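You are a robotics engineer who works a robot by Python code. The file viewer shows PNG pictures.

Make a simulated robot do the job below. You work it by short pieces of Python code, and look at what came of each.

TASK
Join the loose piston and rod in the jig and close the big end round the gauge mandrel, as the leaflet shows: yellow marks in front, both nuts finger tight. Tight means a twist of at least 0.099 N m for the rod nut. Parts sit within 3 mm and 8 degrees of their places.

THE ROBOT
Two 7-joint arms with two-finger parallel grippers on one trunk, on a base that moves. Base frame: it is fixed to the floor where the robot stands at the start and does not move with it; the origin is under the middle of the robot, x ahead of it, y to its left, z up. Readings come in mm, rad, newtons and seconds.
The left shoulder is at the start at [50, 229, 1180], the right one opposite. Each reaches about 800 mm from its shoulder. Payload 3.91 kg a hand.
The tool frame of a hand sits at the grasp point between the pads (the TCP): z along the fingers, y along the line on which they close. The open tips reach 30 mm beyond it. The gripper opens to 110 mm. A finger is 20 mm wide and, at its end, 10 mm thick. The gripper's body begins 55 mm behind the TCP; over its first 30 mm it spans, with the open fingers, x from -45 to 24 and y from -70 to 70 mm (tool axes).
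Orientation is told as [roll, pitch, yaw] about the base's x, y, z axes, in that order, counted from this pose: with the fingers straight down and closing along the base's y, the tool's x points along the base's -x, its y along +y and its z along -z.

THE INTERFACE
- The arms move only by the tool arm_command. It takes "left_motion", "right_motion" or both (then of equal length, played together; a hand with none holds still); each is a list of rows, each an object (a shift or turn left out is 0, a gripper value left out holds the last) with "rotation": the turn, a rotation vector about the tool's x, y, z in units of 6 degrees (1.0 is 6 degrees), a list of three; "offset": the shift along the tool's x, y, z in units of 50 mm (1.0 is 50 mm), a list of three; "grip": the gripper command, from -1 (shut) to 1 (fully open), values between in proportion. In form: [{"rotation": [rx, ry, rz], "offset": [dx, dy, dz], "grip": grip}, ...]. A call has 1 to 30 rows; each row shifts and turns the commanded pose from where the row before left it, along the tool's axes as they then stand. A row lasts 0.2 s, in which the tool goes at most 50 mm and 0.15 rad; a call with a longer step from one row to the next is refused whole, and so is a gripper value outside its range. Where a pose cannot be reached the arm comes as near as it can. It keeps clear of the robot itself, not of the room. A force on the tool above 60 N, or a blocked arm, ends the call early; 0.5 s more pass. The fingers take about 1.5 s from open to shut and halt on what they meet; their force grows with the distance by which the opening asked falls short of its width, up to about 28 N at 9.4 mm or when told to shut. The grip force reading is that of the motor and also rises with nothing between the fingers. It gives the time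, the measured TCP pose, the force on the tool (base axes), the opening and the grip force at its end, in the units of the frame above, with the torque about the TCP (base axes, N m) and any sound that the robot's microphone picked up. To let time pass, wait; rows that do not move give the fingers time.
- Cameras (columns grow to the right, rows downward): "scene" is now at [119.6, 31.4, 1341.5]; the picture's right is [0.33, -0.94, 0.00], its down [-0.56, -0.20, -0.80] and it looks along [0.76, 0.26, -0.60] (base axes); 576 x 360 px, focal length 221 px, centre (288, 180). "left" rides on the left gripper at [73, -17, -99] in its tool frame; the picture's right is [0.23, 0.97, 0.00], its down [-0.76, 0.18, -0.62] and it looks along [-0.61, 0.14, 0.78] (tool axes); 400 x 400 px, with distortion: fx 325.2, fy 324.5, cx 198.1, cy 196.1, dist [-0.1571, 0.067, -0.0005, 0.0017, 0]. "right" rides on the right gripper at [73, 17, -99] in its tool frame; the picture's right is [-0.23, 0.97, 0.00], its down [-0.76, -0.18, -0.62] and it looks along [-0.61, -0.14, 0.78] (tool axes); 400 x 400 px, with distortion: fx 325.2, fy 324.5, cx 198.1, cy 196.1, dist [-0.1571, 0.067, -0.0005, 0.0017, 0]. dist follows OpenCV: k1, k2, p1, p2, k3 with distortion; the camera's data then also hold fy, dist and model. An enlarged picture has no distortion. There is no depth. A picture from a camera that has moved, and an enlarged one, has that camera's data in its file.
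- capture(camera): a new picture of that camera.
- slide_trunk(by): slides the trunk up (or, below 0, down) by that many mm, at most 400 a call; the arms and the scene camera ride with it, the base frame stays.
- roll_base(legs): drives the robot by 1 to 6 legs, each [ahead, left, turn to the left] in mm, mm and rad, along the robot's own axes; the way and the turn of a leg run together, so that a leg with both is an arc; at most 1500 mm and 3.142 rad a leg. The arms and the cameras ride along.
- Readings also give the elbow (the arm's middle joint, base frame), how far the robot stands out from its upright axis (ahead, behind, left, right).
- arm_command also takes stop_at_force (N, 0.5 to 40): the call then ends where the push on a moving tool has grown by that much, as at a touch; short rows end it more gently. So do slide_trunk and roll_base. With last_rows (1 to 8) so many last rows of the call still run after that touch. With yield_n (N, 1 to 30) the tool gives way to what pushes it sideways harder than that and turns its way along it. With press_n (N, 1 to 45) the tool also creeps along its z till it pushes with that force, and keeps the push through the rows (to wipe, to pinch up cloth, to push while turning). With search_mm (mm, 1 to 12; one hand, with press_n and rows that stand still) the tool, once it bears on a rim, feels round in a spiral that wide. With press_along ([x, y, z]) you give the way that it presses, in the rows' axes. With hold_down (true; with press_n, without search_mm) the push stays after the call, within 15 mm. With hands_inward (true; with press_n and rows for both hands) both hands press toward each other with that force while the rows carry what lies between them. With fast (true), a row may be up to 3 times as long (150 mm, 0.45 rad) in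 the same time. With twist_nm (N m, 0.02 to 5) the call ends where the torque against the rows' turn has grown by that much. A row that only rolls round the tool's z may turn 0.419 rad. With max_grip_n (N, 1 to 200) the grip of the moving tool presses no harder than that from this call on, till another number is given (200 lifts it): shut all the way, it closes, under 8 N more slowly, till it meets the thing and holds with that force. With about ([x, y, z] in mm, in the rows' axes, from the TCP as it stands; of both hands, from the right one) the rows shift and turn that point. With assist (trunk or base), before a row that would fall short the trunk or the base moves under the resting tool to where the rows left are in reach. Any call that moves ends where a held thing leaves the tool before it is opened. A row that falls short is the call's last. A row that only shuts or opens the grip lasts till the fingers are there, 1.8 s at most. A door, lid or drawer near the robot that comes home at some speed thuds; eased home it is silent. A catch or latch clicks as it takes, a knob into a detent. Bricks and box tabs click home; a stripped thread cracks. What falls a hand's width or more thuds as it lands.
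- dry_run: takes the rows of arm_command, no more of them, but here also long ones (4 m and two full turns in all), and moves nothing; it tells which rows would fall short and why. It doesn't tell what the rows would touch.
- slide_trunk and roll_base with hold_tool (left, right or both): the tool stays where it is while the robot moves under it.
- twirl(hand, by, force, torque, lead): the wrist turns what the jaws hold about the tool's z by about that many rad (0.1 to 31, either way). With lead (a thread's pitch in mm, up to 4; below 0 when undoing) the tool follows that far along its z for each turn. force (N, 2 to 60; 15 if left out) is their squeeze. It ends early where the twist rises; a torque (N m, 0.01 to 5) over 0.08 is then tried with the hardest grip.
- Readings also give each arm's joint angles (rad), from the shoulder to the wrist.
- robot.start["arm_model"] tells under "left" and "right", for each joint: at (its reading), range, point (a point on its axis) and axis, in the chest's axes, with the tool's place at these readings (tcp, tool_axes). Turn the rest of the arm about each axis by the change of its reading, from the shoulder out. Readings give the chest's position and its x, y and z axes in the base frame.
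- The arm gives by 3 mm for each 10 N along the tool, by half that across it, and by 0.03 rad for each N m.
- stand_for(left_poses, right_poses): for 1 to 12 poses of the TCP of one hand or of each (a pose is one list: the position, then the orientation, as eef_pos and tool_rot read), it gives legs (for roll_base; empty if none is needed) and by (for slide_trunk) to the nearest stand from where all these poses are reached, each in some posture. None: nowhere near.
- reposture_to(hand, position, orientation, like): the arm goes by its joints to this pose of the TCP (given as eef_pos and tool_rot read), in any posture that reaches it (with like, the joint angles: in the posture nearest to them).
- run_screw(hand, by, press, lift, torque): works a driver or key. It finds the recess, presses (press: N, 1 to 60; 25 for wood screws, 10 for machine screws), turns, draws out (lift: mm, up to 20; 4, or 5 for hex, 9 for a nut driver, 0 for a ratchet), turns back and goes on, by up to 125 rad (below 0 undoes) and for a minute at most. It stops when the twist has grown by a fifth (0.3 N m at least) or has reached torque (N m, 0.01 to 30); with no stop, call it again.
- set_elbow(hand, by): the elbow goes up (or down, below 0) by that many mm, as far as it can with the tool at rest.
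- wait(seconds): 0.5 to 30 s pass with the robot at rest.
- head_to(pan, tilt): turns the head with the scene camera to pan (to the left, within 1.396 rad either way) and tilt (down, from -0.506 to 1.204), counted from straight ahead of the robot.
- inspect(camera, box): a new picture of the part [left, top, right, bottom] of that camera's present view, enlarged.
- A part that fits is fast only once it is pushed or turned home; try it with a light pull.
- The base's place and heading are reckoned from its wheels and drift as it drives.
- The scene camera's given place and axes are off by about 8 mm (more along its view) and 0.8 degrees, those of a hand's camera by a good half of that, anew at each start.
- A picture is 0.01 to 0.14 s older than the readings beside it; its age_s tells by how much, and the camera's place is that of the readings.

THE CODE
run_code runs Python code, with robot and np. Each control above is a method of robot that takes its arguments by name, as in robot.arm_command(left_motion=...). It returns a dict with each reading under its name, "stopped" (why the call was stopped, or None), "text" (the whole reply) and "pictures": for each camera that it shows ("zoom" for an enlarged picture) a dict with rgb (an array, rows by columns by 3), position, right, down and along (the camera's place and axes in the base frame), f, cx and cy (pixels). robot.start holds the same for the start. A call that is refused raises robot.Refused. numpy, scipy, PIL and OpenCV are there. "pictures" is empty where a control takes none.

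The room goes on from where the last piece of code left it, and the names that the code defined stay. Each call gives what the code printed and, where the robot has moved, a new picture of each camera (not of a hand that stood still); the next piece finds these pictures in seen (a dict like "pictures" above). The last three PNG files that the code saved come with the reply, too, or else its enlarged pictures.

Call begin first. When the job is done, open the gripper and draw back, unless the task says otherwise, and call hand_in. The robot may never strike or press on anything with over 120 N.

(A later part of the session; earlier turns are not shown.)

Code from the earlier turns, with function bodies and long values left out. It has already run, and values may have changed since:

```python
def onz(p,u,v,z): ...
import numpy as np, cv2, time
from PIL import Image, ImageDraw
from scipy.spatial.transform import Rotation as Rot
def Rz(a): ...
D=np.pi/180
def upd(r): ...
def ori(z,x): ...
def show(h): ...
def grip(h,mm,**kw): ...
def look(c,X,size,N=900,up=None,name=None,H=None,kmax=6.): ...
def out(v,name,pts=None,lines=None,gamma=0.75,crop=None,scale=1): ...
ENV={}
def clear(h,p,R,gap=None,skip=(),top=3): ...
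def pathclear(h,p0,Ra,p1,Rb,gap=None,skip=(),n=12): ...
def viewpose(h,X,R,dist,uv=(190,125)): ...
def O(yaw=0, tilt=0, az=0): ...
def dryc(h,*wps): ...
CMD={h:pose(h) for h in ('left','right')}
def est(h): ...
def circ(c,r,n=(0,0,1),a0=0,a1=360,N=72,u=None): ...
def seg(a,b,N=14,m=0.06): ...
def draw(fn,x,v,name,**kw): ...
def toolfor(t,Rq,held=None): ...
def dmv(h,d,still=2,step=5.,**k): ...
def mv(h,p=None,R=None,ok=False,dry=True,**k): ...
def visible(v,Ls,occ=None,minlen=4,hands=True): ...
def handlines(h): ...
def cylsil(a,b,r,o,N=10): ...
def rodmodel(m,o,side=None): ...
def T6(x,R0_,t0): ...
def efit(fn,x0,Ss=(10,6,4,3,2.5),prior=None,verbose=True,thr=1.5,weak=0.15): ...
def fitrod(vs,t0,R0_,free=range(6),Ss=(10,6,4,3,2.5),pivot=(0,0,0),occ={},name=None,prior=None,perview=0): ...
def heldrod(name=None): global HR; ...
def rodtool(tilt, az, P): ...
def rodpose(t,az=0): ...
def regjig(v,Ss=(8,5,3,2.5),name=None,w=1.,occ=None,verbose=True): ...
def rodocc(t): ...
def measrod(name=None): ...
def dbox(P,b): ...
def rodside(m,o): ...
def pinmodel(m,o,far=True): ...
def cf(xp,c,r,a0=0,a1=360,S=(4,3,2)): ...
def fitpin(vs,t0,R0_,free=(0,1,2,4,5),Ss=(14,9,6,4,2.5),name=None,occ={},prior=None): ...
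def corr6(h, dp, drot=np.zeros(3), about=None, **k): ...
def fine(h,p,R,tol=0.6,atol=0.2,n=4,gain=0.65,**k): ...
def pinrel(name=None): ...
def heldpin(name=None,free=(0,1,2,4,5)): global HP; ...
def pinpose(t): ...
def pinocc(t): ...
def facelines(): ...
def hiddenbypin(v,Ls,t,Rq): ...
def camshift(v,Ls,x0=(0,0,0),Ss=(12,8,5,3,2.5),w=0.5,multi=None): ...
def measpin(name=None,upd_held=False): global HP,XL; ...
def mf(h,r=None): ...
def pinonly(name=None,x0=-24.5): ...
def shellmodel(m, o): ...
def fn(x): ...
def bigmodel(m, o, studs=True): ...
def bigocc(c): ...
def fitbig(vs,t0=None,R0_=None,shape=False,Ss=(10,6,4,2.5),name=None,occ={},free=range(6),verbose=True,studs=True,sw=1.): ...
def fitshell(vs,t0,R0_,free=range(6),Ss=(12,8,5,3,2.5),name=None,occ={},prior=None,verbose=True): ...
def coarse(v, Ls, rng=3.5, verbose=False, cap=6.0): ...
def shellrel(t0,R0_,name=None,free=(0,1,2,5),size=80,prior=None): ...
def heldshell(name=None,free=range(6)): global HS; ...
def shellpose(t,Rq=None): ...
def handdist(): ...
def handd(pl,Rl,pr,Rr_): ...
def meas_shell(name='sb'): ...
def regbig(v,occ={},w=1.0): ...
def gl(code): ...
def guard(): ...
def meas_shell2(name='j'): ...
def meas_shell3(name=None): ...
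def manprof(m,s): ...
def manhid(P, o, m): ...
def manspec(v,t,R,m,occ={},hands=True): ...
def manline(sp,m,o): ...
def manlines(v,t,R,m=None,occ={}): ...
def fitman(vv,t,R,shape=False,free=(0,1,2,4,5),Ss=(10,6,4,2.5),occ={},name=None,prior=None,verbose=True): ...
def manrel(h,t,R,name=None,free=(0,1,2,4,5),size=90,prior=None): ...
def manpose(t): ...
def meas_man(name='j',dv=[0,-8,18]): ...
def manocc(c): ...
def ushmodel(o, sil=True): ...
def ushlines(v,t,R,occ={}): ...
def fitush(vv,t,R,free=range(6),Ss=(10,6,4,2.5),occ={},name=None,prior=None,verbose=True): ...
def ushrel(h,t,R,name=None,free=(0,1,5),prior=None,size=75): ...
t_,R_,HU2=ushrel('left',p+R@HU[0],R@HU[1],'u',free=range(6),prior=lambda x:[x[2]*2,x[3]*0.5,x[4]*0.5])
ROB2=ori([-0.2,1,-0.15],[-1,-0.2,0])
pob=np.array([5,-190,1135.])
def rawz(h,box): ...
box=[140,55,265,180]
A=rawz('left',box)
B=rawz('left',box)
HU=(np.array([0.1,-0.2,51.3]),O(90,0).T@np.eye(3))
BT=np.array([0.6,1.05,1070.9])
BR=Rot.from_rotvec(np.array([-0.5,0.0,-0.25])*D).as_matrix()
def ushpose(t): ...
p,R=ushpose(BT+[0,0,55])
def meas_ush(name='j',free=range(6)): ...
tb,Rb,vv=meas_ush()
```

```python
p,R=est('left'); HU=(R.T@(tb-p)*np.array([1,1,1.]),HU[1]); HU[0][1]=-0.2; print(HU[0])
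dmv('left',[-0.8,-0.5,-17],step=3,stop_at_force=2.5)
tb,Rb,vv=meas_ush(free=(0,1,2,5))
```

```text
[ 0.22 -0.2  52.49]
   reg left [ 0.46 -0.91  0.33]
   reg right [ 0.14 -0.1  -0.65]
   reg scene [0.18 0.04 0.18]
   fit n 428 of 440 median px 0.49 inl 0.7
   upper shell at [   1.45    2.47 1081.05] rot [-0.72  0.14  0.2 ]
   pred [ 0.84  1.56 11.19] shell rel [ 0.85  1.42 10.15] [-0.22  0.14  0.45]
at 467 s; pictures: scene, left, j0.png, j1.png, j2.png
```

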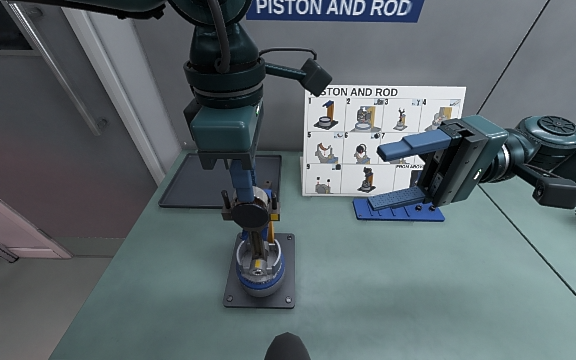

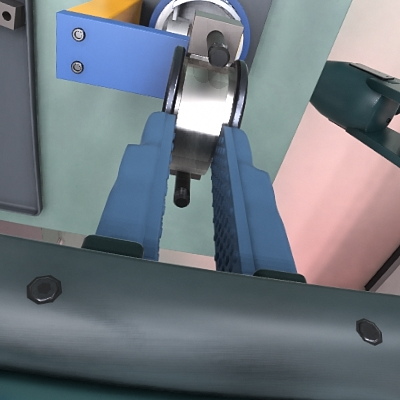

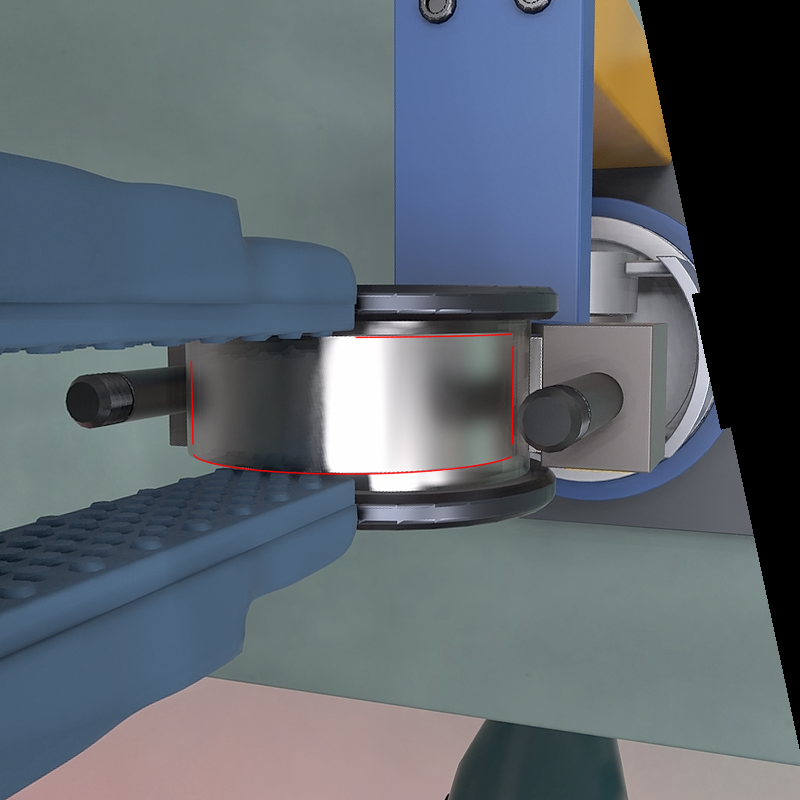

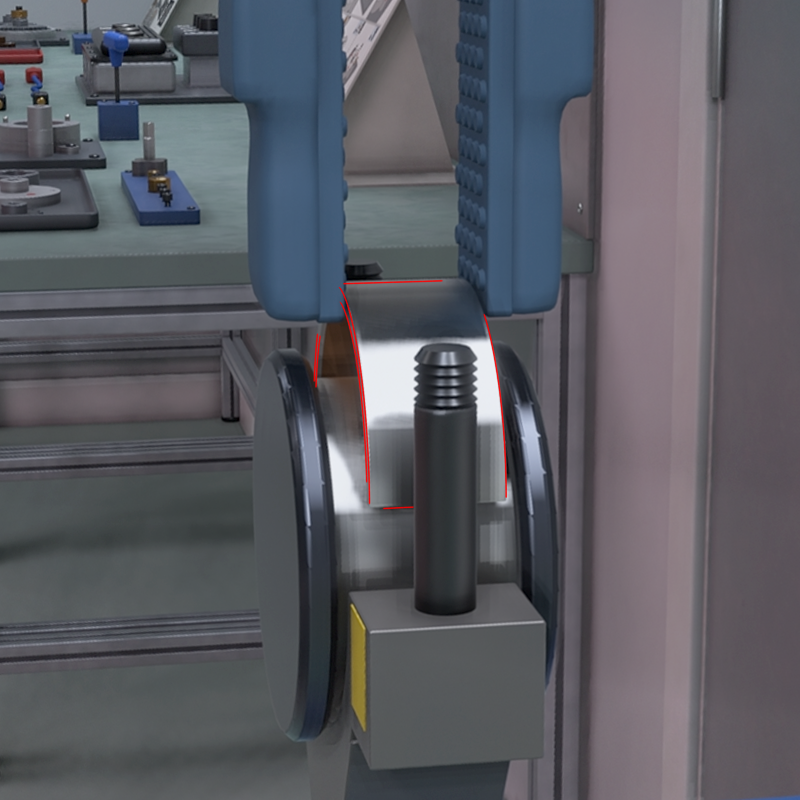

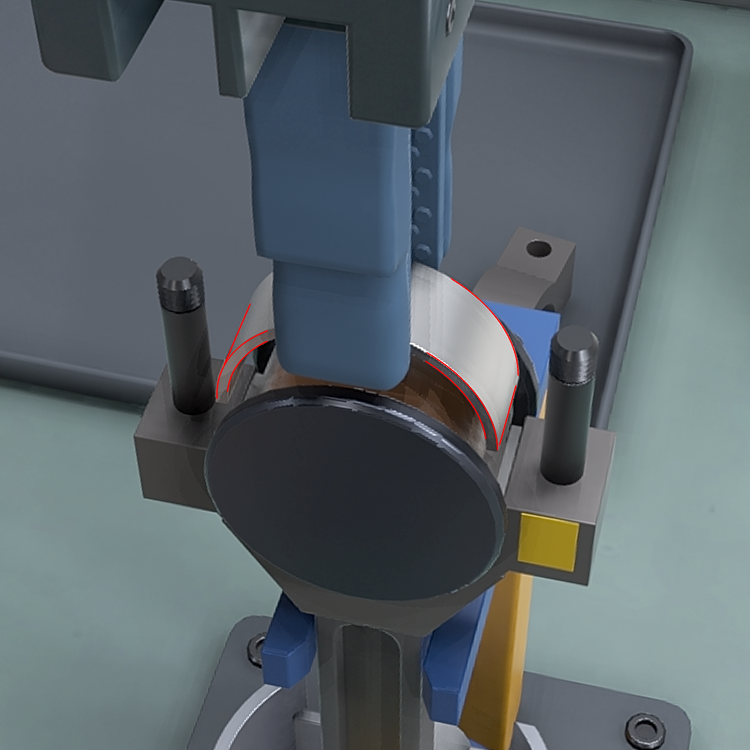

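```python
p,R=est('left'); HU=(np.array([0.1,-0.2,52.6]),HU[1])
dmv('left',[-0.4,-0.6,-1.5],step=1,stop_at_force=2.5)
tb,Rb,vv=meas_ush(name=None,free=(0,1,2,5))
for k in range(4):
    e=tb-BT-[0,0.25,0]
    if abs(e[1])<0.6 and abs(e[0])<0.6 and e[2]<7.2: break
    dmv('left',[-0.35*e[0],-0.35*e[1],-min(1.0,max(0,0.6*(e[2]-6.3)))],step=1,stop_at_force=2.5)
    tb,Rb,vv=meas_ush(name=None,free=(0,1,2,5))
show('left')
out(vv[1],'oR',crop=(200,220,620,700),scale=1.6); out(vv[2],'oS',crop=(120,200,640,600),scale=1.6)
```

```text
reg left [ 0.54 -0.68  0.75]
   reg right [ 0.14  0.01 -0.68]
   reg scene [ 0.11 -0.01  0.36]
   fit n 421 of 430 median px 0.5 inl 0.71
   upper shell at [   0.49    1.36 1079.59] rot [-0.75  0.11  0.18]
   pred [-0.2   0.26  9.05] shell rel [-0.11  0.31  8.69] [-0.25  0.11  0.43]
   reg left [1.11 0.03 1.05]
   reg right [ 0.13  0.05 -0.71]
   reg scene [0.22 0.06 0.44]
   fit n 426 of 442 median px 0.47 inl 0.76
   upper shell at [   1.73    0.36 1078.52] rot [-0.74  0.15  0.16]
   pred [ 0.38 -1.36  7.21] shell rel [ 1.13 -0.69  7.62] [-0.24  0.16  0.41]
   reg left [-0.03 -0.64  0.6 ]
   reg right [ 0.2   0.11 -0.73]
   reg scene [ 0.16 -0.04  0.5 ]
   fit n 436 of 484 median px 0.52 inl 0.74
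   upper shell at [   1.68    0.31 1077.35] rot [-0.72  0.11  0.14]
   pred [ 1.53 -0.76  6.82] shell rel [ 1.08 -0.74  6.45] [-0.22  0.11  0.39]
   reg left [ 0.9  -0.63  0.64]
   reg right [ 0.14  0.11 -0.72]
   reg scene [0.22 0.05 0.29]
   fit n 393 of 415 median px 0.61 inl 0.63
   upper shell at [   0.35    1.61 1077.93] rot [-0.74  0.16  0.84]
   pred [-0.69  1.65  7.07] shell rel [-0.25  0.56  7.03] [-0.24  0.17  1.09]
left p [   0.6    3.3 1130.6] z [-0.   -0.01 -1.  ] x [-0.   -1.    0.01] F [-0.3  0.1 -0.4] M [ 0.04 -0.   -0.02] gap 17.6 gf 11.1 q [ 2.22  0.46 -1.8   1.97 -1.    1.42 -0.18] elb [ -68.  297. 1351.]
at 471 s; pictures: scene, left, oR.png, oS.png
```

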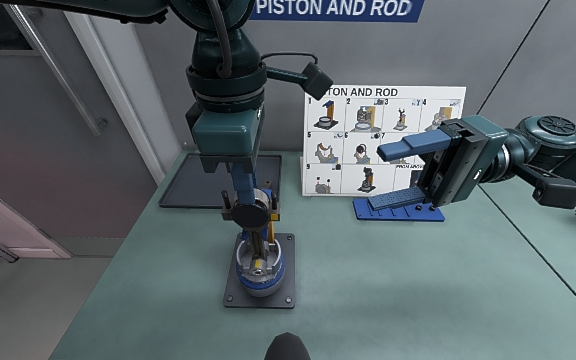

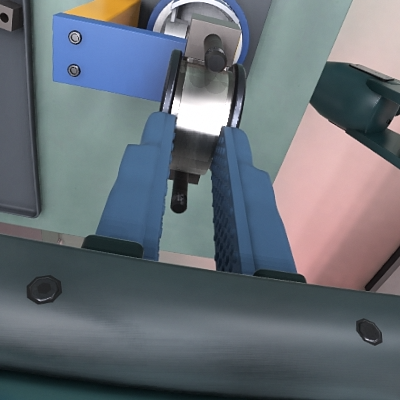

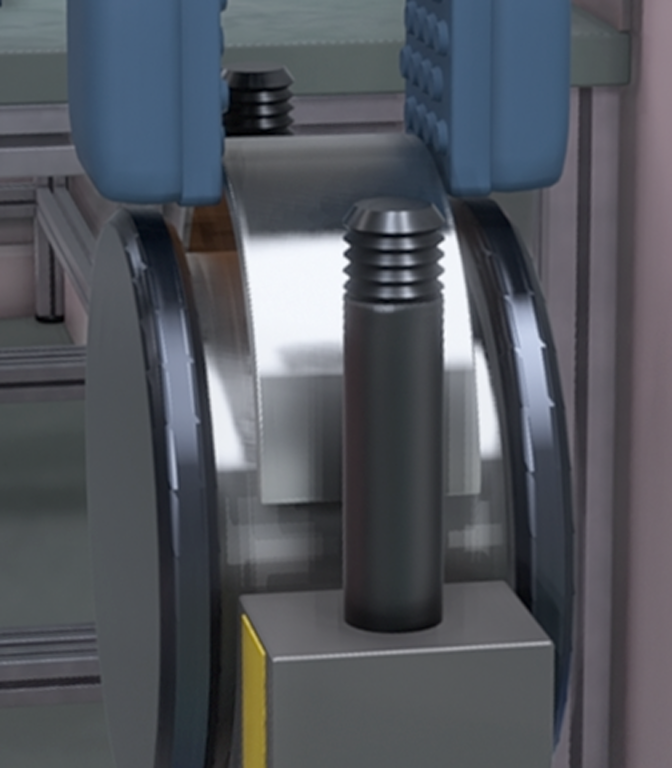

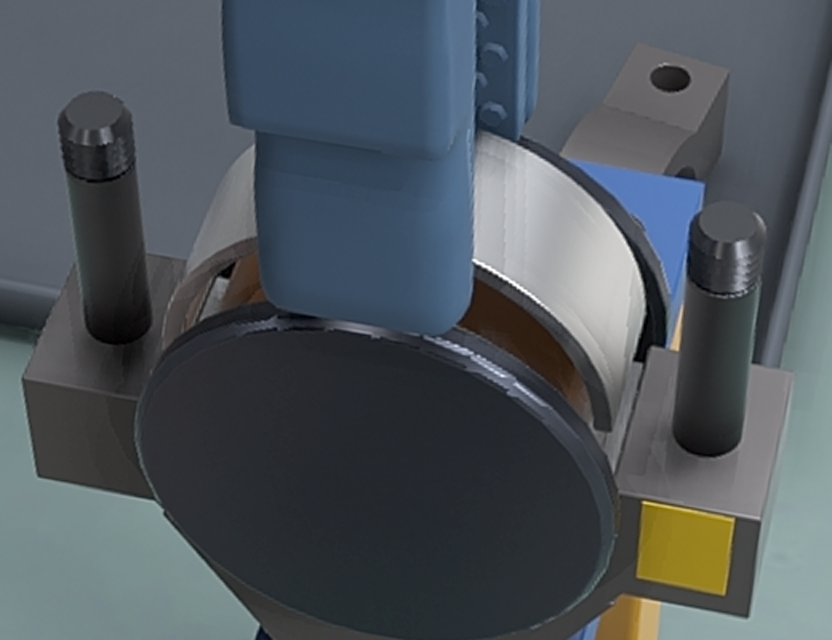

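```python
r=grip('left',26)
print([l for l in r['text'].split('\n') if 'sound' in l or 'heard' in l])
dmv('left',[0,0,20],step=8)
grip('left',50,max_grip_n=200)
vv=[look('left',BT+[0,-8,12],110,N=800),look('right',BT+[0,0,10],90,N=800),look('scene',BT+[0,0,8],110,N=800)]
for v_ in vv: regbig(v_,manocc(BT))
def flocc():
    o=dict(bigocc(BT)); o.update({'fl%d_%d'%(i,s):(BT+[min(s*12.3,s*17),-27*np.cos(a),-27*np.sin(a)],BT+[max(s*12.3,s*17),27*np.cos(a),27*np.sin(a)]) for i,a in enumerate(np.radians([10,25,45,65,80])) for s in(1,-1)}); return o
tb,Rb=fitush(vv,BT+[0,0.2,-0.8],BR,free=(0,1,2,5),occ=flocc()); print(tb-BT)
for i,v_ in enumerate(vv): out(v_,'j%d'%i)
```

```text
left gap 25.7 gf 0.0 F [ 1.4  0.5 -0.3]
[]
left gap 49.6 gf 0.0 F [ 0.5 -0.1 -1.1]
   reg left [ 1.36 -0.89 -0.63]
   reg right [ 0.23  0.09 -0.72]
   reg scene [0.23 0.05 0.32]
   fit n 447 of 473 median px 0.45 inl 0.77
   upper shell at [   0.57    0.71 1070.76] rot [-0.5  -0.    0.33]
[-0.03 -0.34 -0.14]
at 473 s; pictures: scene, left, j0.png, j1.png, j2.png
```

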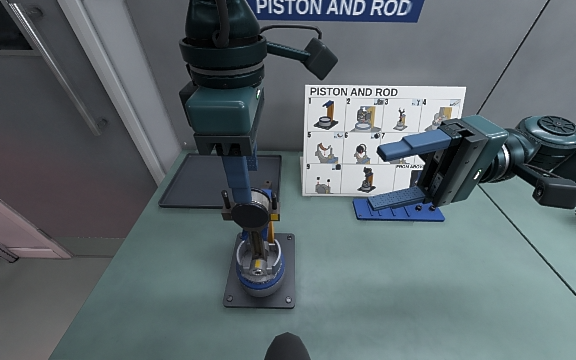

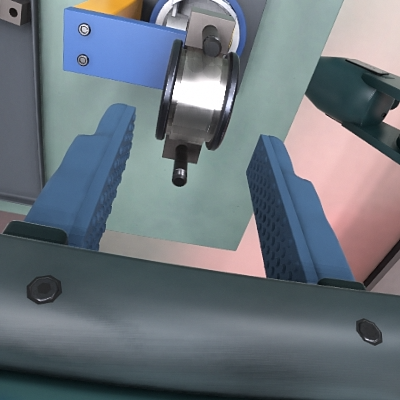

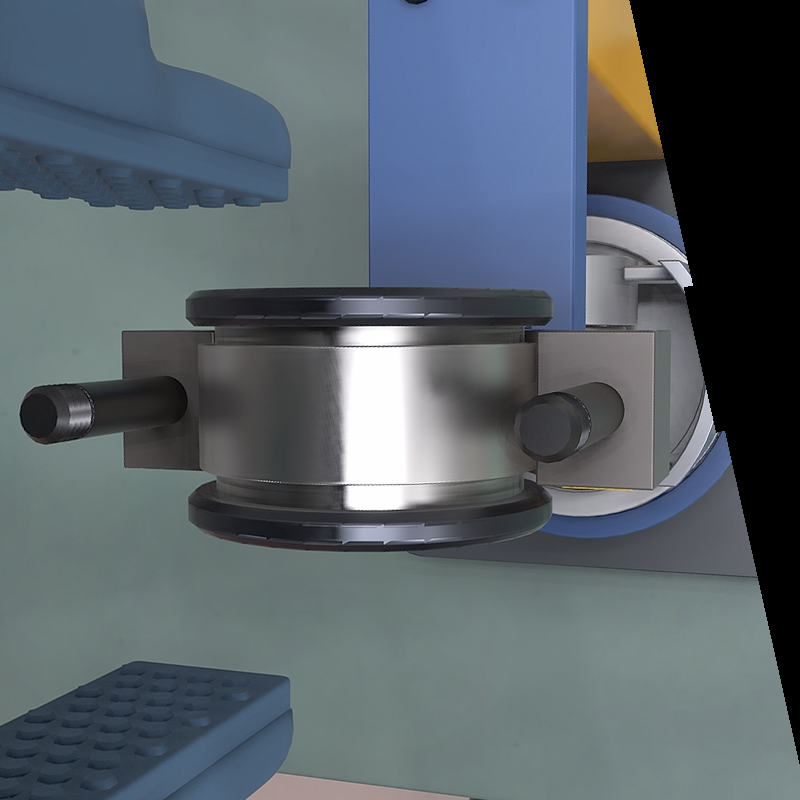

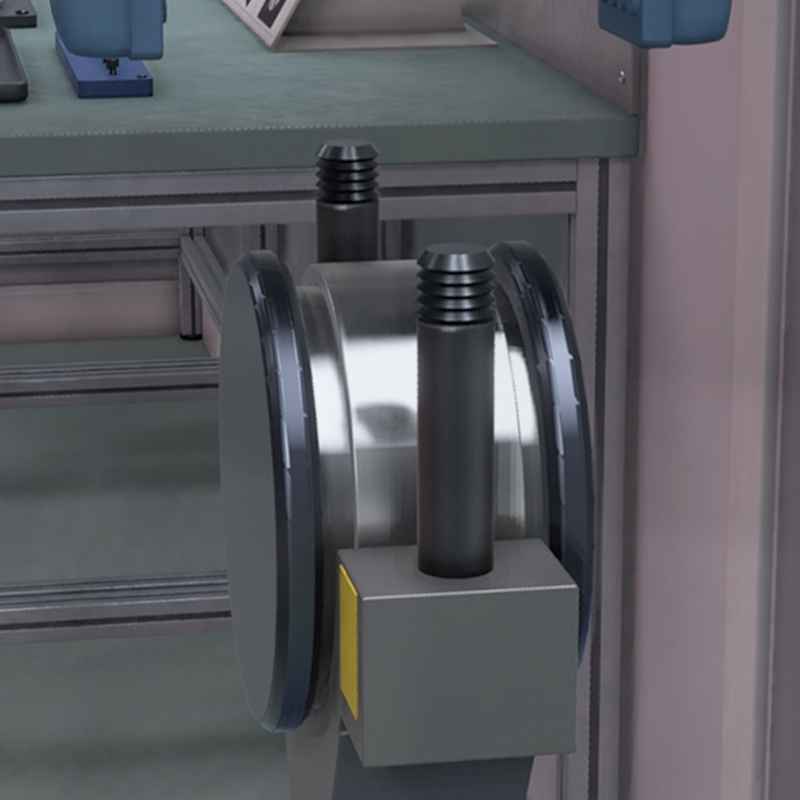

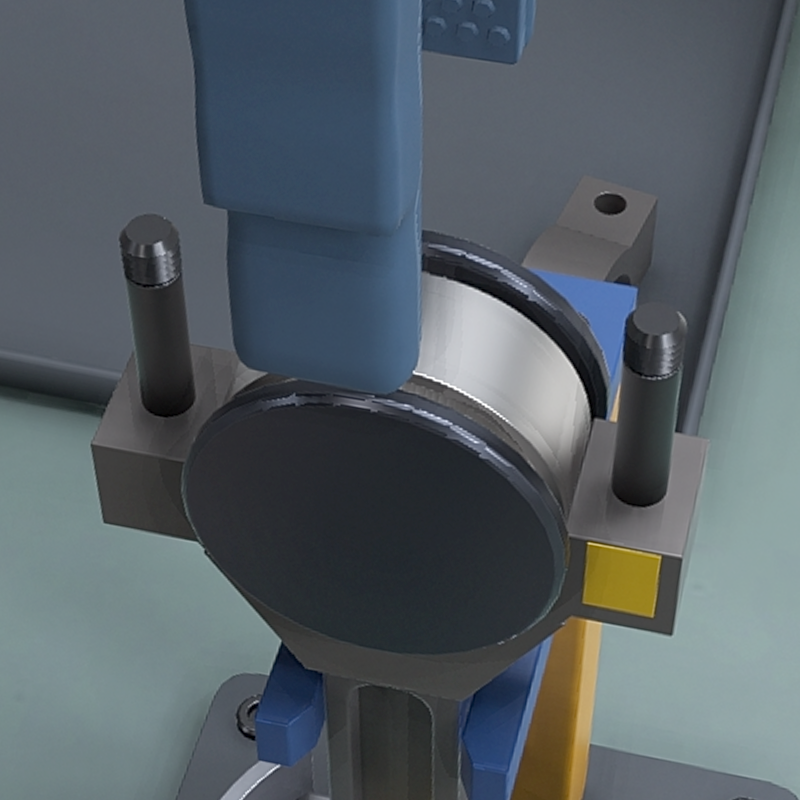

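```python
dmv('left',[0,0,15],step=15)
CC=np.array([226,14.5,870.])
mv('left',[130,130,1150],O(60,0),check=15)
mv('left',[235,110,1030],O(0,0),check=15)
pv=viewpose('left',CC,O(-35,0),215); print(pv,clear('left',pv,O(-35,0)))
dryc('left',(pv+[10,25,0],O(-35,0)))
mv('left',pv+[10,25,0],O(-35,0),check=12)
vc1=look('left',CC,115,N=900,name='ca')
```

```text
left p [ 129.7  132.4 1150.7] err [-0.3  2.4  0.7] rerr [ 0.1  -0.06 -0.08] F [ 0.4  0.3 -0.7] M [ 0.03 -0.04 -0.01] gap 49.6 q [ 2.08  0.66 -1.78  1.58 -1.18  1.68 -1.21] elb [ -71.  352. 1303.]
left p [ 238.1  112.5 1033.2] err [3.1 2.5 3.2] rerr [ 0.06 -0.06 -0.12] F [ 0.5 -0.2 -0.2] M [ 0.03  0.02 -0.03] gap 49.6 q [ 1.76  0.41 -1.78  1.12 -1.36  1.53 -2.47] elb [ -10.  287. 1230.]
[209.35  26.71 963.83] [(32.0, 'cam', 'fork'), (33.2, 'cam', 'post'), (45.8, 'f-', 'cap')]
every row is in reach
left p [219.2  52.5 966.1] err [-0.1  0.8  2.3] rerr [ 0.26 -0.32 -0.02] F [ 0.4 -0.3  0. ] M [ 0.01 -0.02 -0.01] gap 49.6 q [ 1.66  0.32 -1.8   1.18 -1.42  1.42 -2.93] elb [   3.  259. 1201.]
at 480 s; pictures: scene, left, ca.png
```

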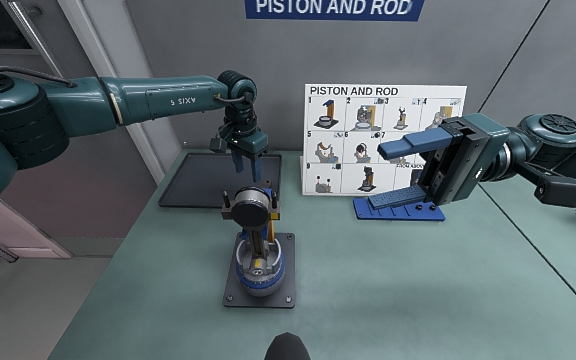

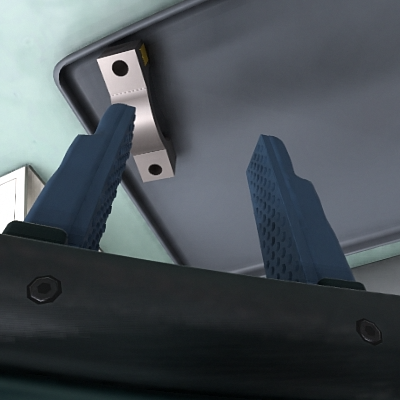

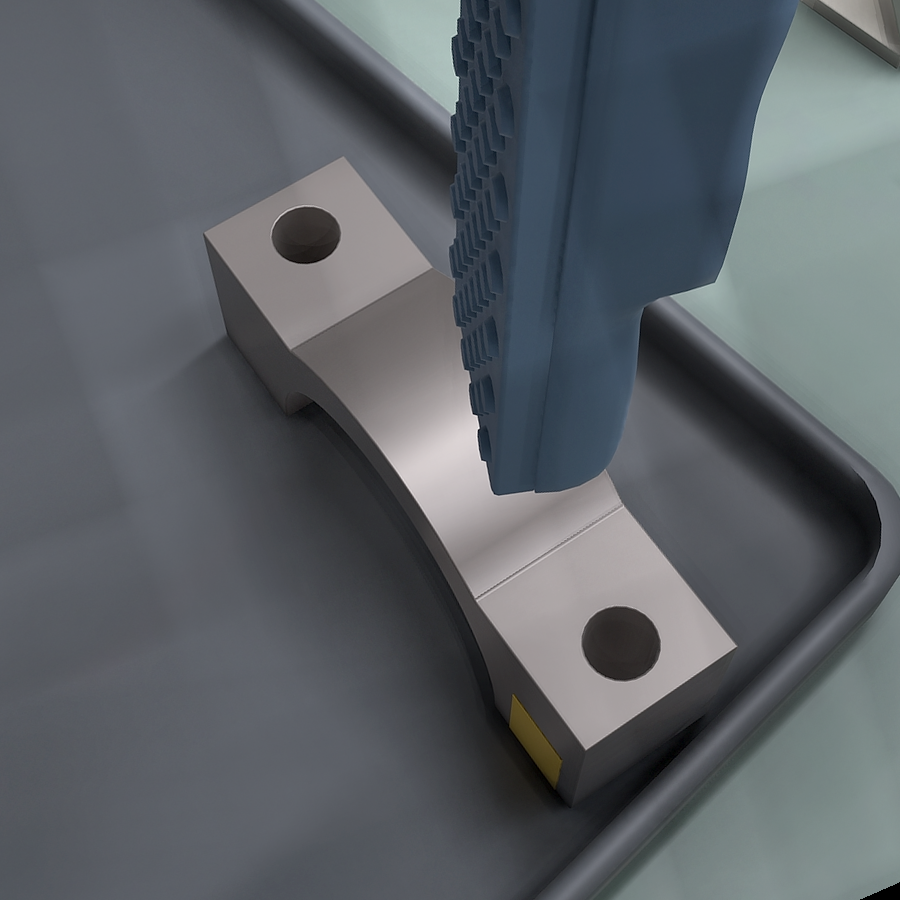

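```python
grip('left',70)
pv=viewpose('left',CC,O(25,0),215)+np.array([8,-5,5]); print(pv,clear('left',pv,O(25,0)))
mv('left',pv,O(25,0),check=12)
vc2=look('left',CC,115,N=900,name='cb')
CAP=np.array([42.0,10.95,25.0,33.5,34.05,4.5,25.58])  # W, ht, hb, Ro, ys, rh, Rb
def capmodel(m,o):
    # same frame as the big end: origin at the bore's centre, front is -x, marked boss at -y
    W,ht,hb,Ro,ys,rh,Rb=m; E=[]; yk=np.sqrt(Ro**2-hb**2); a=np.degrees(np.arcsin(hb/Ro))
    def arc(x,r,a0,a1,N): 
        t=np.radians(np.linspace(a0,a1,N)); return np.c_[np.full(N,x),r*np.cos(t),r*np.sin(t)]
    for k in(1,-1):
        E.append(arc(k*ht,Ro,a+2,178-a,36)); side=k*o[0]>ht+12
        if side: E.append(arc(k*ht,Rb,3,177,60))
        for s in(1,-1):
            E.append(seg([k*ht,s*W,hb],[k*ht,s*yk,hb],14,.06)); end=s*o[1]>W+12
            if side or end: E.append(seg([k*ht,s*W,hb],[k*ht,s*W,0],14,.08))
            if side: E.append(seg([k*ht,s*W,0],[k*ht,s*Rb,0],10,.1))
    for s in(1,-1):
        E+=[seg([-ht,s*W,hb],[ht,s*W,hb],14,.06),circ([0,s*ys,hb],rh,N=36)]
        if s*o[1]>W+12: E.append(seg([-ht,s*W,0],[ht,s*W,0],14,.08))
    return E
def caphid(P,o,m):
    W,ht,hb,Ro,ys,rh,Rb=m; d=o-P; d/=np.linalg.norm(d,axis=1)[:,None]; Q=P[:,None]+d[:,None]*np.arange(1.5,90,1.)[None,:,None]; e=0.3
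    r=np.hypot(Q[...,1],Q[...,2]); return ((abs(Q[...,0])<ht-e)&(r>Rb+e)&(Q[...,2]>e)&((r<Ro-e)|((abs(Q[...,1])<W-e)&(Q[...,2]<hb-e)))).any(1)
def capspec(v,t,R,occ={}):
    o=R.T@(v['position']-t); M=[]
    for k,L in enumerate(capmodel(CAP,o)):
        idx=np.where(~caphid(L,o,CAP))[0]
        for rr in np.split(idx,np.where(np.diff(idx)>1)[0]+1):
            if len(rr)<4: continue
            Lw=L[rr]@R.T+t
            for V in visible(v,[Lw],occ):
                i=int(np.argmin(np.linalg.norm(Lw-V[0],axis=1))); M.append((k,rr[i:i+len(V)]))
    return o,M
def caplines(v,t,R,occ={}):
    o,M=capspec(v,t,R,occ); Ls=capmodel(CAP,o); return [Ls[k][i]@R.T+t for k,i in M]
def fitcap(vv,t,R,shape=False,free=range(6),Ss=(10,6,4,2.5),occ={},name=None,prior=None,verbose=True):
    free=list(free); nf=len(free); t=np.array(t,float); S=[capspec(v,t,R,occ) for v in vv]
    def P(x):
        y=np.zeros(6); y[free]=x[:nf]; return t+y[:3],Rot.from_rotvec(y[3:]/100).as_matrix()@R,CAP+(x[nf:] if shape else 0)
    def fn(x):
        t_,R_,m=P(x); r=[]
        for v,(o,M) in zip(vv,S):
            Ls=capmodel(m,o) if not shape else capmodel(m,o); r+=[(v,Ls[k][i]@R_.T+t_) for k,i in M]
        return r
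    x=efit(fn,np.zeros(nf+(7 if shape else 0)),Ss,prior=prior,verbose=verbose); t_,R_,m=P(x)
    if name:
        for i,v in enumerate(vv): draw(fn,x,v,name+str(i))
    if verbose: print('   cap at',t_,'rot',Rot.from_matrix(R_).as_rotvec()/D,m if shape else '')
    return t_,R_,m
h1=onz(vc1,621,643,879); h2=onz(vc1,306,235,879); print(h1,h2,np.linalg.norm(h1-h2))
yv=(h2-h1)/np.linalg.norm(h2-h1); Rc_=Rz(np.arctan2(yv[1],yv[0])-np.pi/2); tc=(h1+h2)/2-[0,0,25]
out(vc1,'oa',lines=caplines(vc1,tc,Rc_)); out(vc2,'ob',lines=caplines(vc2,tc,Rc_))
```

```text
left gap 69.8 gf 0.1 F [-0.3 -0.2 -0.6]
[215.1    1.18 968.83] [(35.6, 'cam', 'fork'), (37.0, 'cam', 'post'), (47.7, 'body', 'leaf7')]
left p [216.6   2.9 972.1] err [1.5 1.7 3.3] rerr [ 0.43 -0.37 -0.03] F [ 0.3 -0.  -0. ] M [-0.01 -0.01 -0.02] gap 69.8 q [ 1.67  0.19 -1.82  1.11 -1.39  1.41 -1.83] elb [   9.  220. 1204.]
[191.26  20.66 879.  ] [258.19   9.41 879.  ] 67.86973121783826
at 483 s; pictures: scene, left, cb.png, oa.png, ob.png
```

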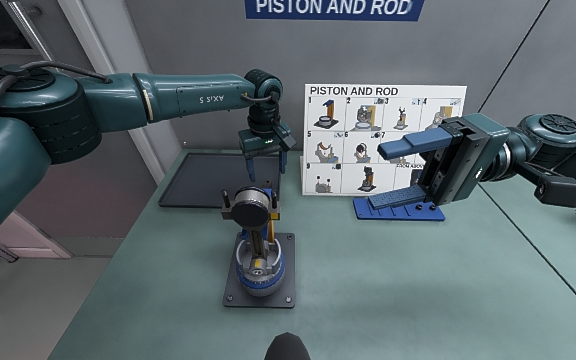

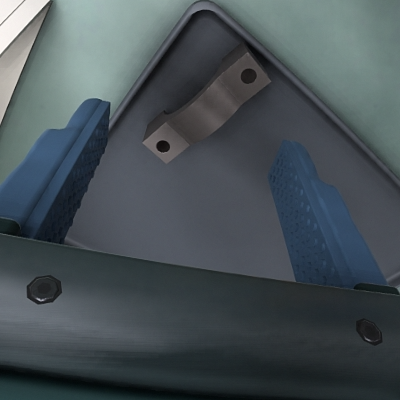

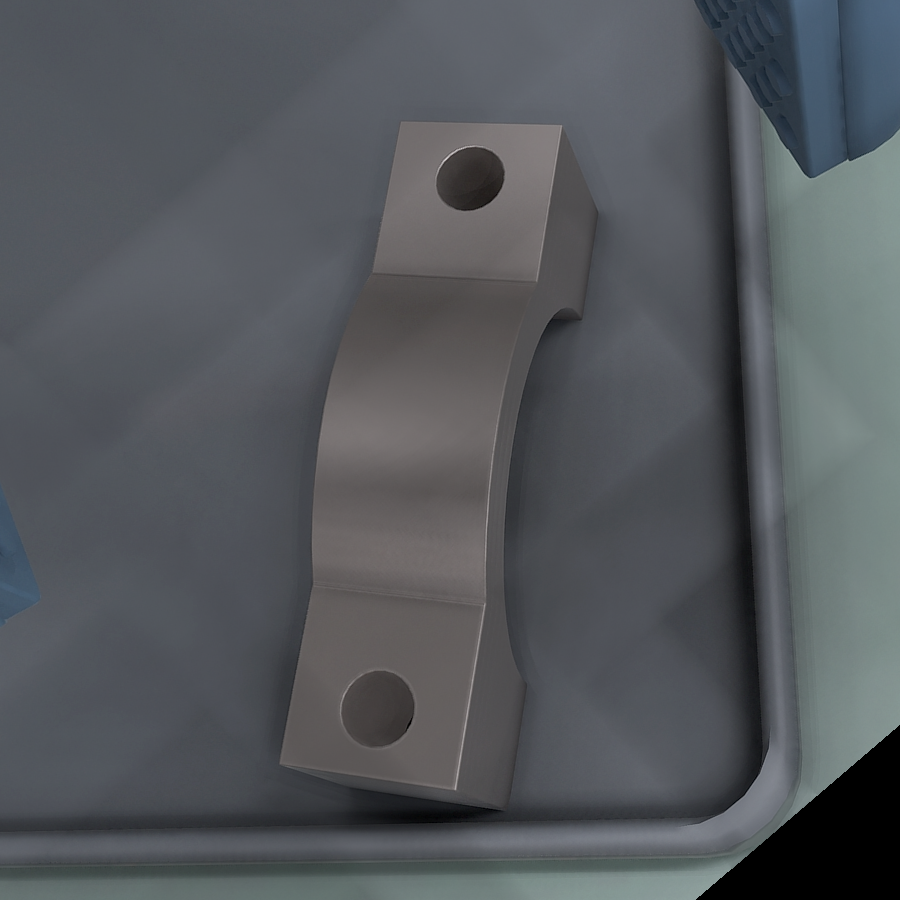

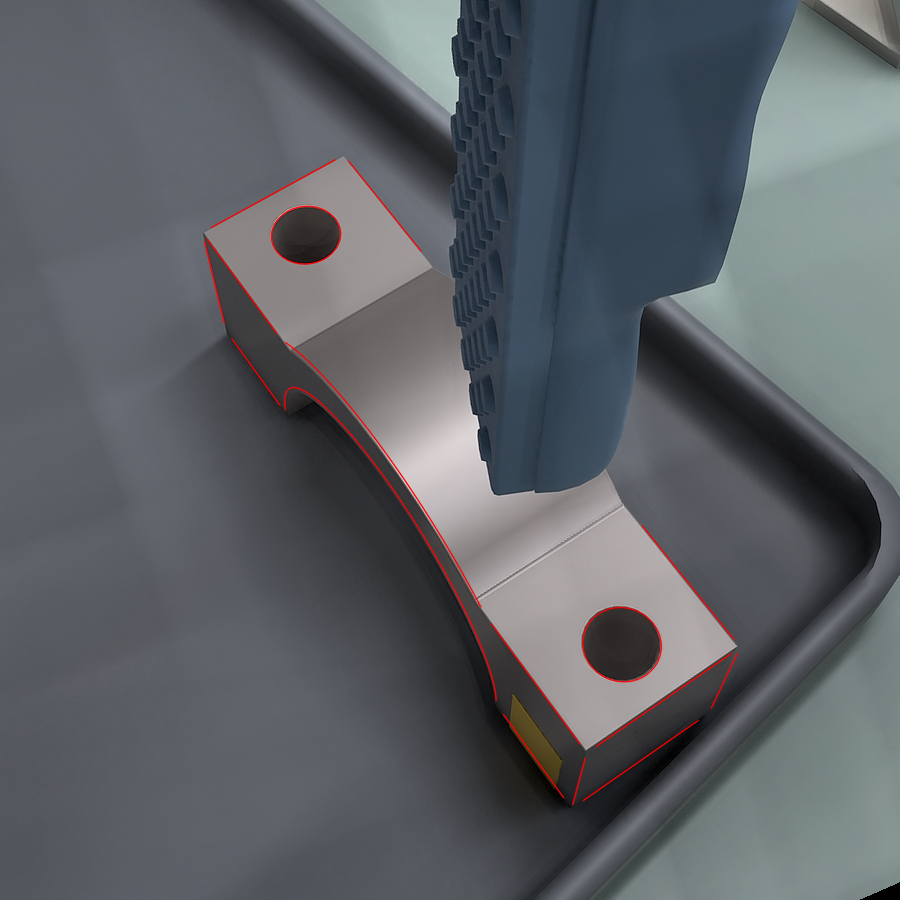

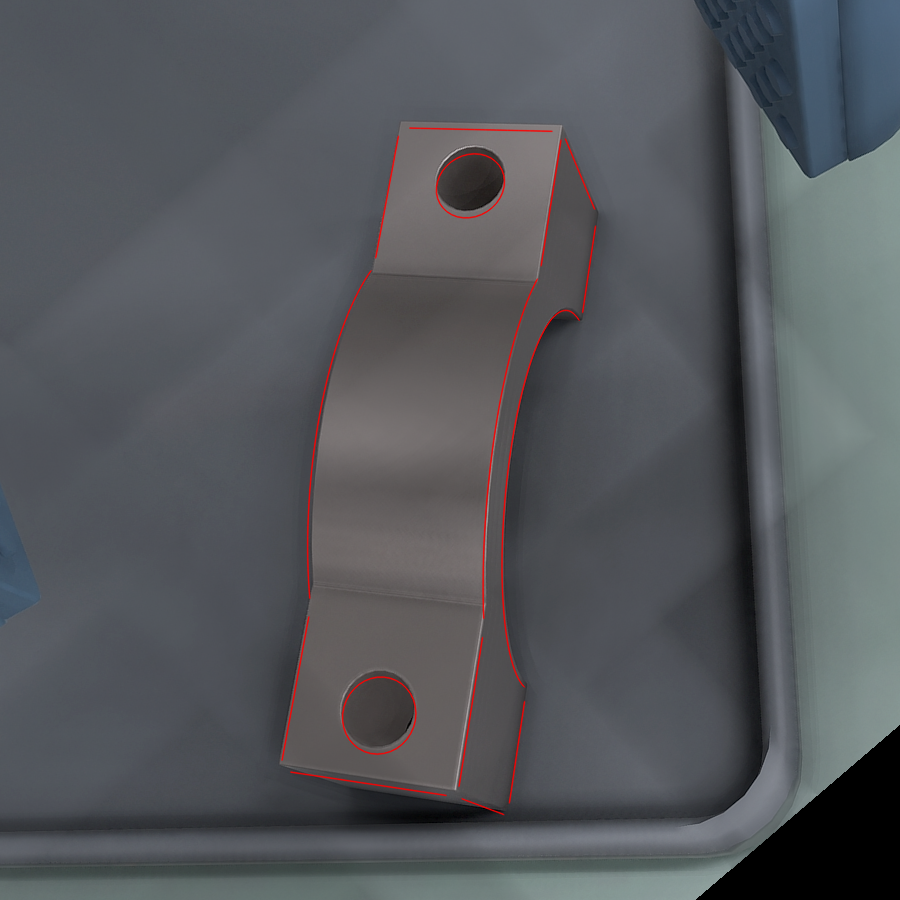

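```python
CAP[3]=32.8
for v_ in (vc1,vc2):
    d=coarse(v_,caplines(v_,tc,Rc_),verbose=True)
    t_,R_,m_=fitcap([v_],tc+d,Rc_,free=(0,1,2,5),Ss=(6,4,2.5))
    t_,R_,m_=fitcap([v_],t_,R_,free=(0,1,5),shape=True,Ss=(4,2.5),prior=lambda x:x[3+4]*20)
tc2,Rc2=t_,R_
```

```text
coarse [ 0.13  0.13 -0.  ] 2.14 0.76
   fit n 316 of 328 median px 0.56 inl 0.72
   cap at [225.01  14.88 853.35] rot [ -0.    -0.   -99.62] 
   fit n 325 of 328 median px 0.26 inl 0.91
   cap at [224.72  15.13 853.35] rot [ -0.    -0.   -99.55] [41.77 10.83 25.86 32.79 33.95  4.49 25.07]
   coarse [ 0.71 -0.24  0.17] 1.97 0.69
   fit n 327 of 336 median px 0.66 inl 0.55
   cap at [225.35  14.78 854.47] rot [ -0.    -0.   -99.53] 
   fit n 331 of 336 median px 0.13 inl 0.98
   cap at [225.11  14.71 854.47] rot [ -0.    -0.   -99.66] [41.79 10.89 25.85 32.72 33.95  4.44 25.37]
at 483 s; pictures: none, as the robot has not moved
```

```python
CAP=np.array([41.85,10.9,25.9,32.78,34.0,4.48,25.4])
tc=np.array([225.0,14.85,854.0]); Rcap=Rz(-99.6*D)
Rg=O(-9.6,0); pg=tc+[0,0,55.8]
print(clear('left',pg,Rg,gap=40,top=6))
grip('left',42)
mv('left',pg+[0,0,25],Rg,check=8)
fine('left',pg+[0,0,25],Rg)
mv('left',CMD['left'][0]+[0,0,-25],None,step=6,stop_at_force=3)
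def caprel(h,t,R,name=None,free=(0,1,5),prior=None,size=115):
    v=look(h,t+R[:,2]*20,size,N=850)
    d=coarse(v,caplines(v,t,R),verbose=True)
    if 2 not in free: d=d-v['along']*d[2]/v['along'][2]
    t,R,_=fitcap([v],t+d,R,free=free,Ss=(6,4,2.5),name=name,prior=prior); p,Rt=v['avg']
    print('   tool at',p,'cap in tool',Rt.T@(t-p),'rot vs nominal',Rot.from_matrix(Rt.T@R@O(90,0)).as_rotvec()/D); return t,R,(Rt.T@(t-p),Rt.T@R)
tc,Rcap,HC=caprel('left',tc,Rcap,'c')
```

```text
[(-0.1, 'f+', 'cap'), (0.2, 'f-', 'cap'), (23.3, 'cam', 'fork'), (23.3, 'cam', 'post'), (25.8, 'f+', 'tray'), (25.8, 'f-', 'tray')]
left gap 42.0 gf 0.1 F [-0.1 -0.2 -0.4]
left p [227.2  15.5 936.8] err [2.2 0.7 2. ] rerr [ 0.11 -0.37 -0.09] F [ 0.1  0.1 -0.2] M [ 0.01  0.01 -0.03] gap 42.0 q [ 1.61  0.19 -1.84  1.05 -1.41  1.36 -2.49] elb [  12.  218. 1182.]
left fine 3 at [225.05  15.2  934.28] err [ 0.05  0.35 -0.52] rerr [0.03 0.19 0.01] F [-0.9  0.4 -0.3] q [ 1.61  0.19 -1.84  1.04 -1.4   1.37 -2.49]
left p [225.3  17.  910. ] err [0.3 1.8 0.7] rerr [-0.06 -0.01 -0.1 ] F [ 0.2 -0.1 -0.3] M [ 0.01  0.01 -0.03] gap 42.0 q [ 1.57  0.18 -1.85  1.02 -1.42  1.33 -2.49] elb [  12.  213. 1167.]
   coarse [-0.34 -0.   -0.18] 2.18 0.69
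   fit n 267 of 270 median px 0.44 inl 0.83
   cap at [224.68  14.82 854.  ] rot [ -0.    -0.   -99.56] 
   tool at [224.9   16.27 910.48] cap in tool [-0.2  -1.43 56.48] rot vs nominal [-0.04 -0.18 -0.07]
at 489 s; pictures: scene, left, c0.png
```

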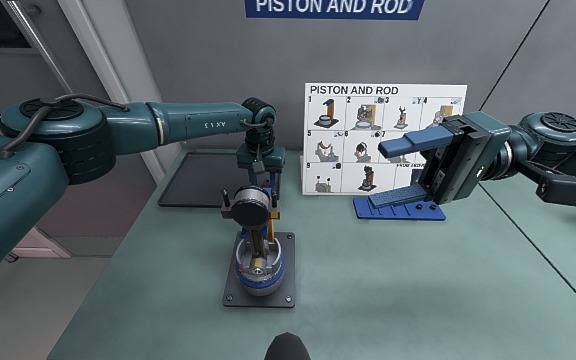

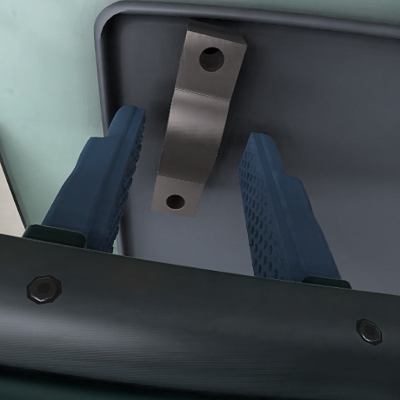

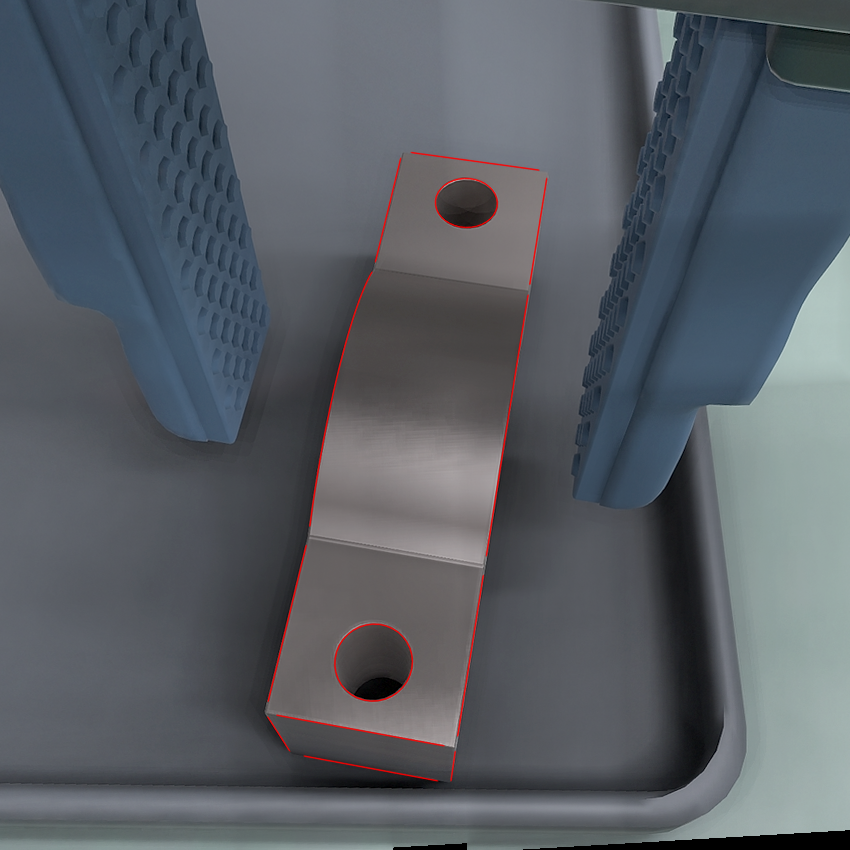

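```python
p,R=est('left')
dmv('left',R@np.array([0,-0.8,0.7]),step=1)
tc,Rcap,HC=caprel('left',tc,Rcap,None)
grip('left',27,max_grip_n=200)
grip('left',0)
upd(robot.wait(seconds=0.6)); show('left')
t_,R_,HC=caprel('left',tc,Rcap,None)
dmv('left',[0,0,8],step=2)
upd(robot.wait(seconds=1.5)); show('left')
p,R=est('left')
t_,R_,HC2=caprel('left',p+R@HC[0],R@HC[1],'c',free=range(6))
A=rawz('left',[140,10,290,160]); upd(robot.wait(seconds=4)); B=rawz('left',[140,10,290,160])
Image.fromarray(np.hstack([A,B,np.clip(abs(A-B)*4,0,255)]).astype(np.uint8)).save('cmp.png')
```

```text
coarse [ 0.35 -0.18  0.18] 2.01 0.71
   fit n 270 of 270 median px 0.4 inl 0.7
   cap at [225.26  14.73 854.  ] rot [ -0.    -0.   -99.61] 
   tool at [225.73  14.2  909.28] cap in tool [ 0.38  0.46 55.29] rot vs nominal [-0.01 -0.18 -0.02]
left gap 26.9 gf 0.1 F [ 0.2  0.4 -0.3]
left gap 21.7 gf 27.8 F [-0.3 -0.2  0.6]
left p [226.9  15.1 909.9] z [-0. -0. -1.] x [-0.99  0.17  0.  ] F [-0.4  0.6  1.4] M [ 0.   -0.06  0.01] gap 21.7 gf 28.0 q [ 1.56  0.18 -1.85  1.02 -1.42  1.33 -2.49] elb [  10.  214. 1170.]
   coarse [-0.15 -0.58 -0.09] 2.11 0.78
   fit n 228 of 229 median px 0.47 inl 0.68
   cap at [225.17  14.12 854.  ] rot [ -0.    -0.   -99.61] 
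   tool at [225.68  14.21 909.28] cap in tool [ 0.31 -0.17 55.28] rot vs nominal [-0.01 -0.18 -0.02]
left p [226.8  14.9 917.8] z [-0. -0. -1.] x [-0.99  0.17  0.  ] F [ 0.1 -0.  -1.9] M [-0.02  0.01  0.02] gap 21.7 gf 28.3 q [ 1.58  0.18 -1.84  1.02 -1.42  1.35 -2.49] elb [  12.  212. 1172.]
   coarse [-0.17 -0.01 -0.09] 2.12 0.74
   fit n 229 of 229 median px 0.33 inl 0.88
   cap at [225.71  13.96 862.45] rot [ -0.45  -0.01 -99.59] 
   tool at [226.28  14.13 918.08] cap in tool [ 0.35 -0.24 55.63] rot vs nominal [ 0.29  0.06 -0.05]
at 499 s; pictures: scene, left, c0.png, cmp.png
```

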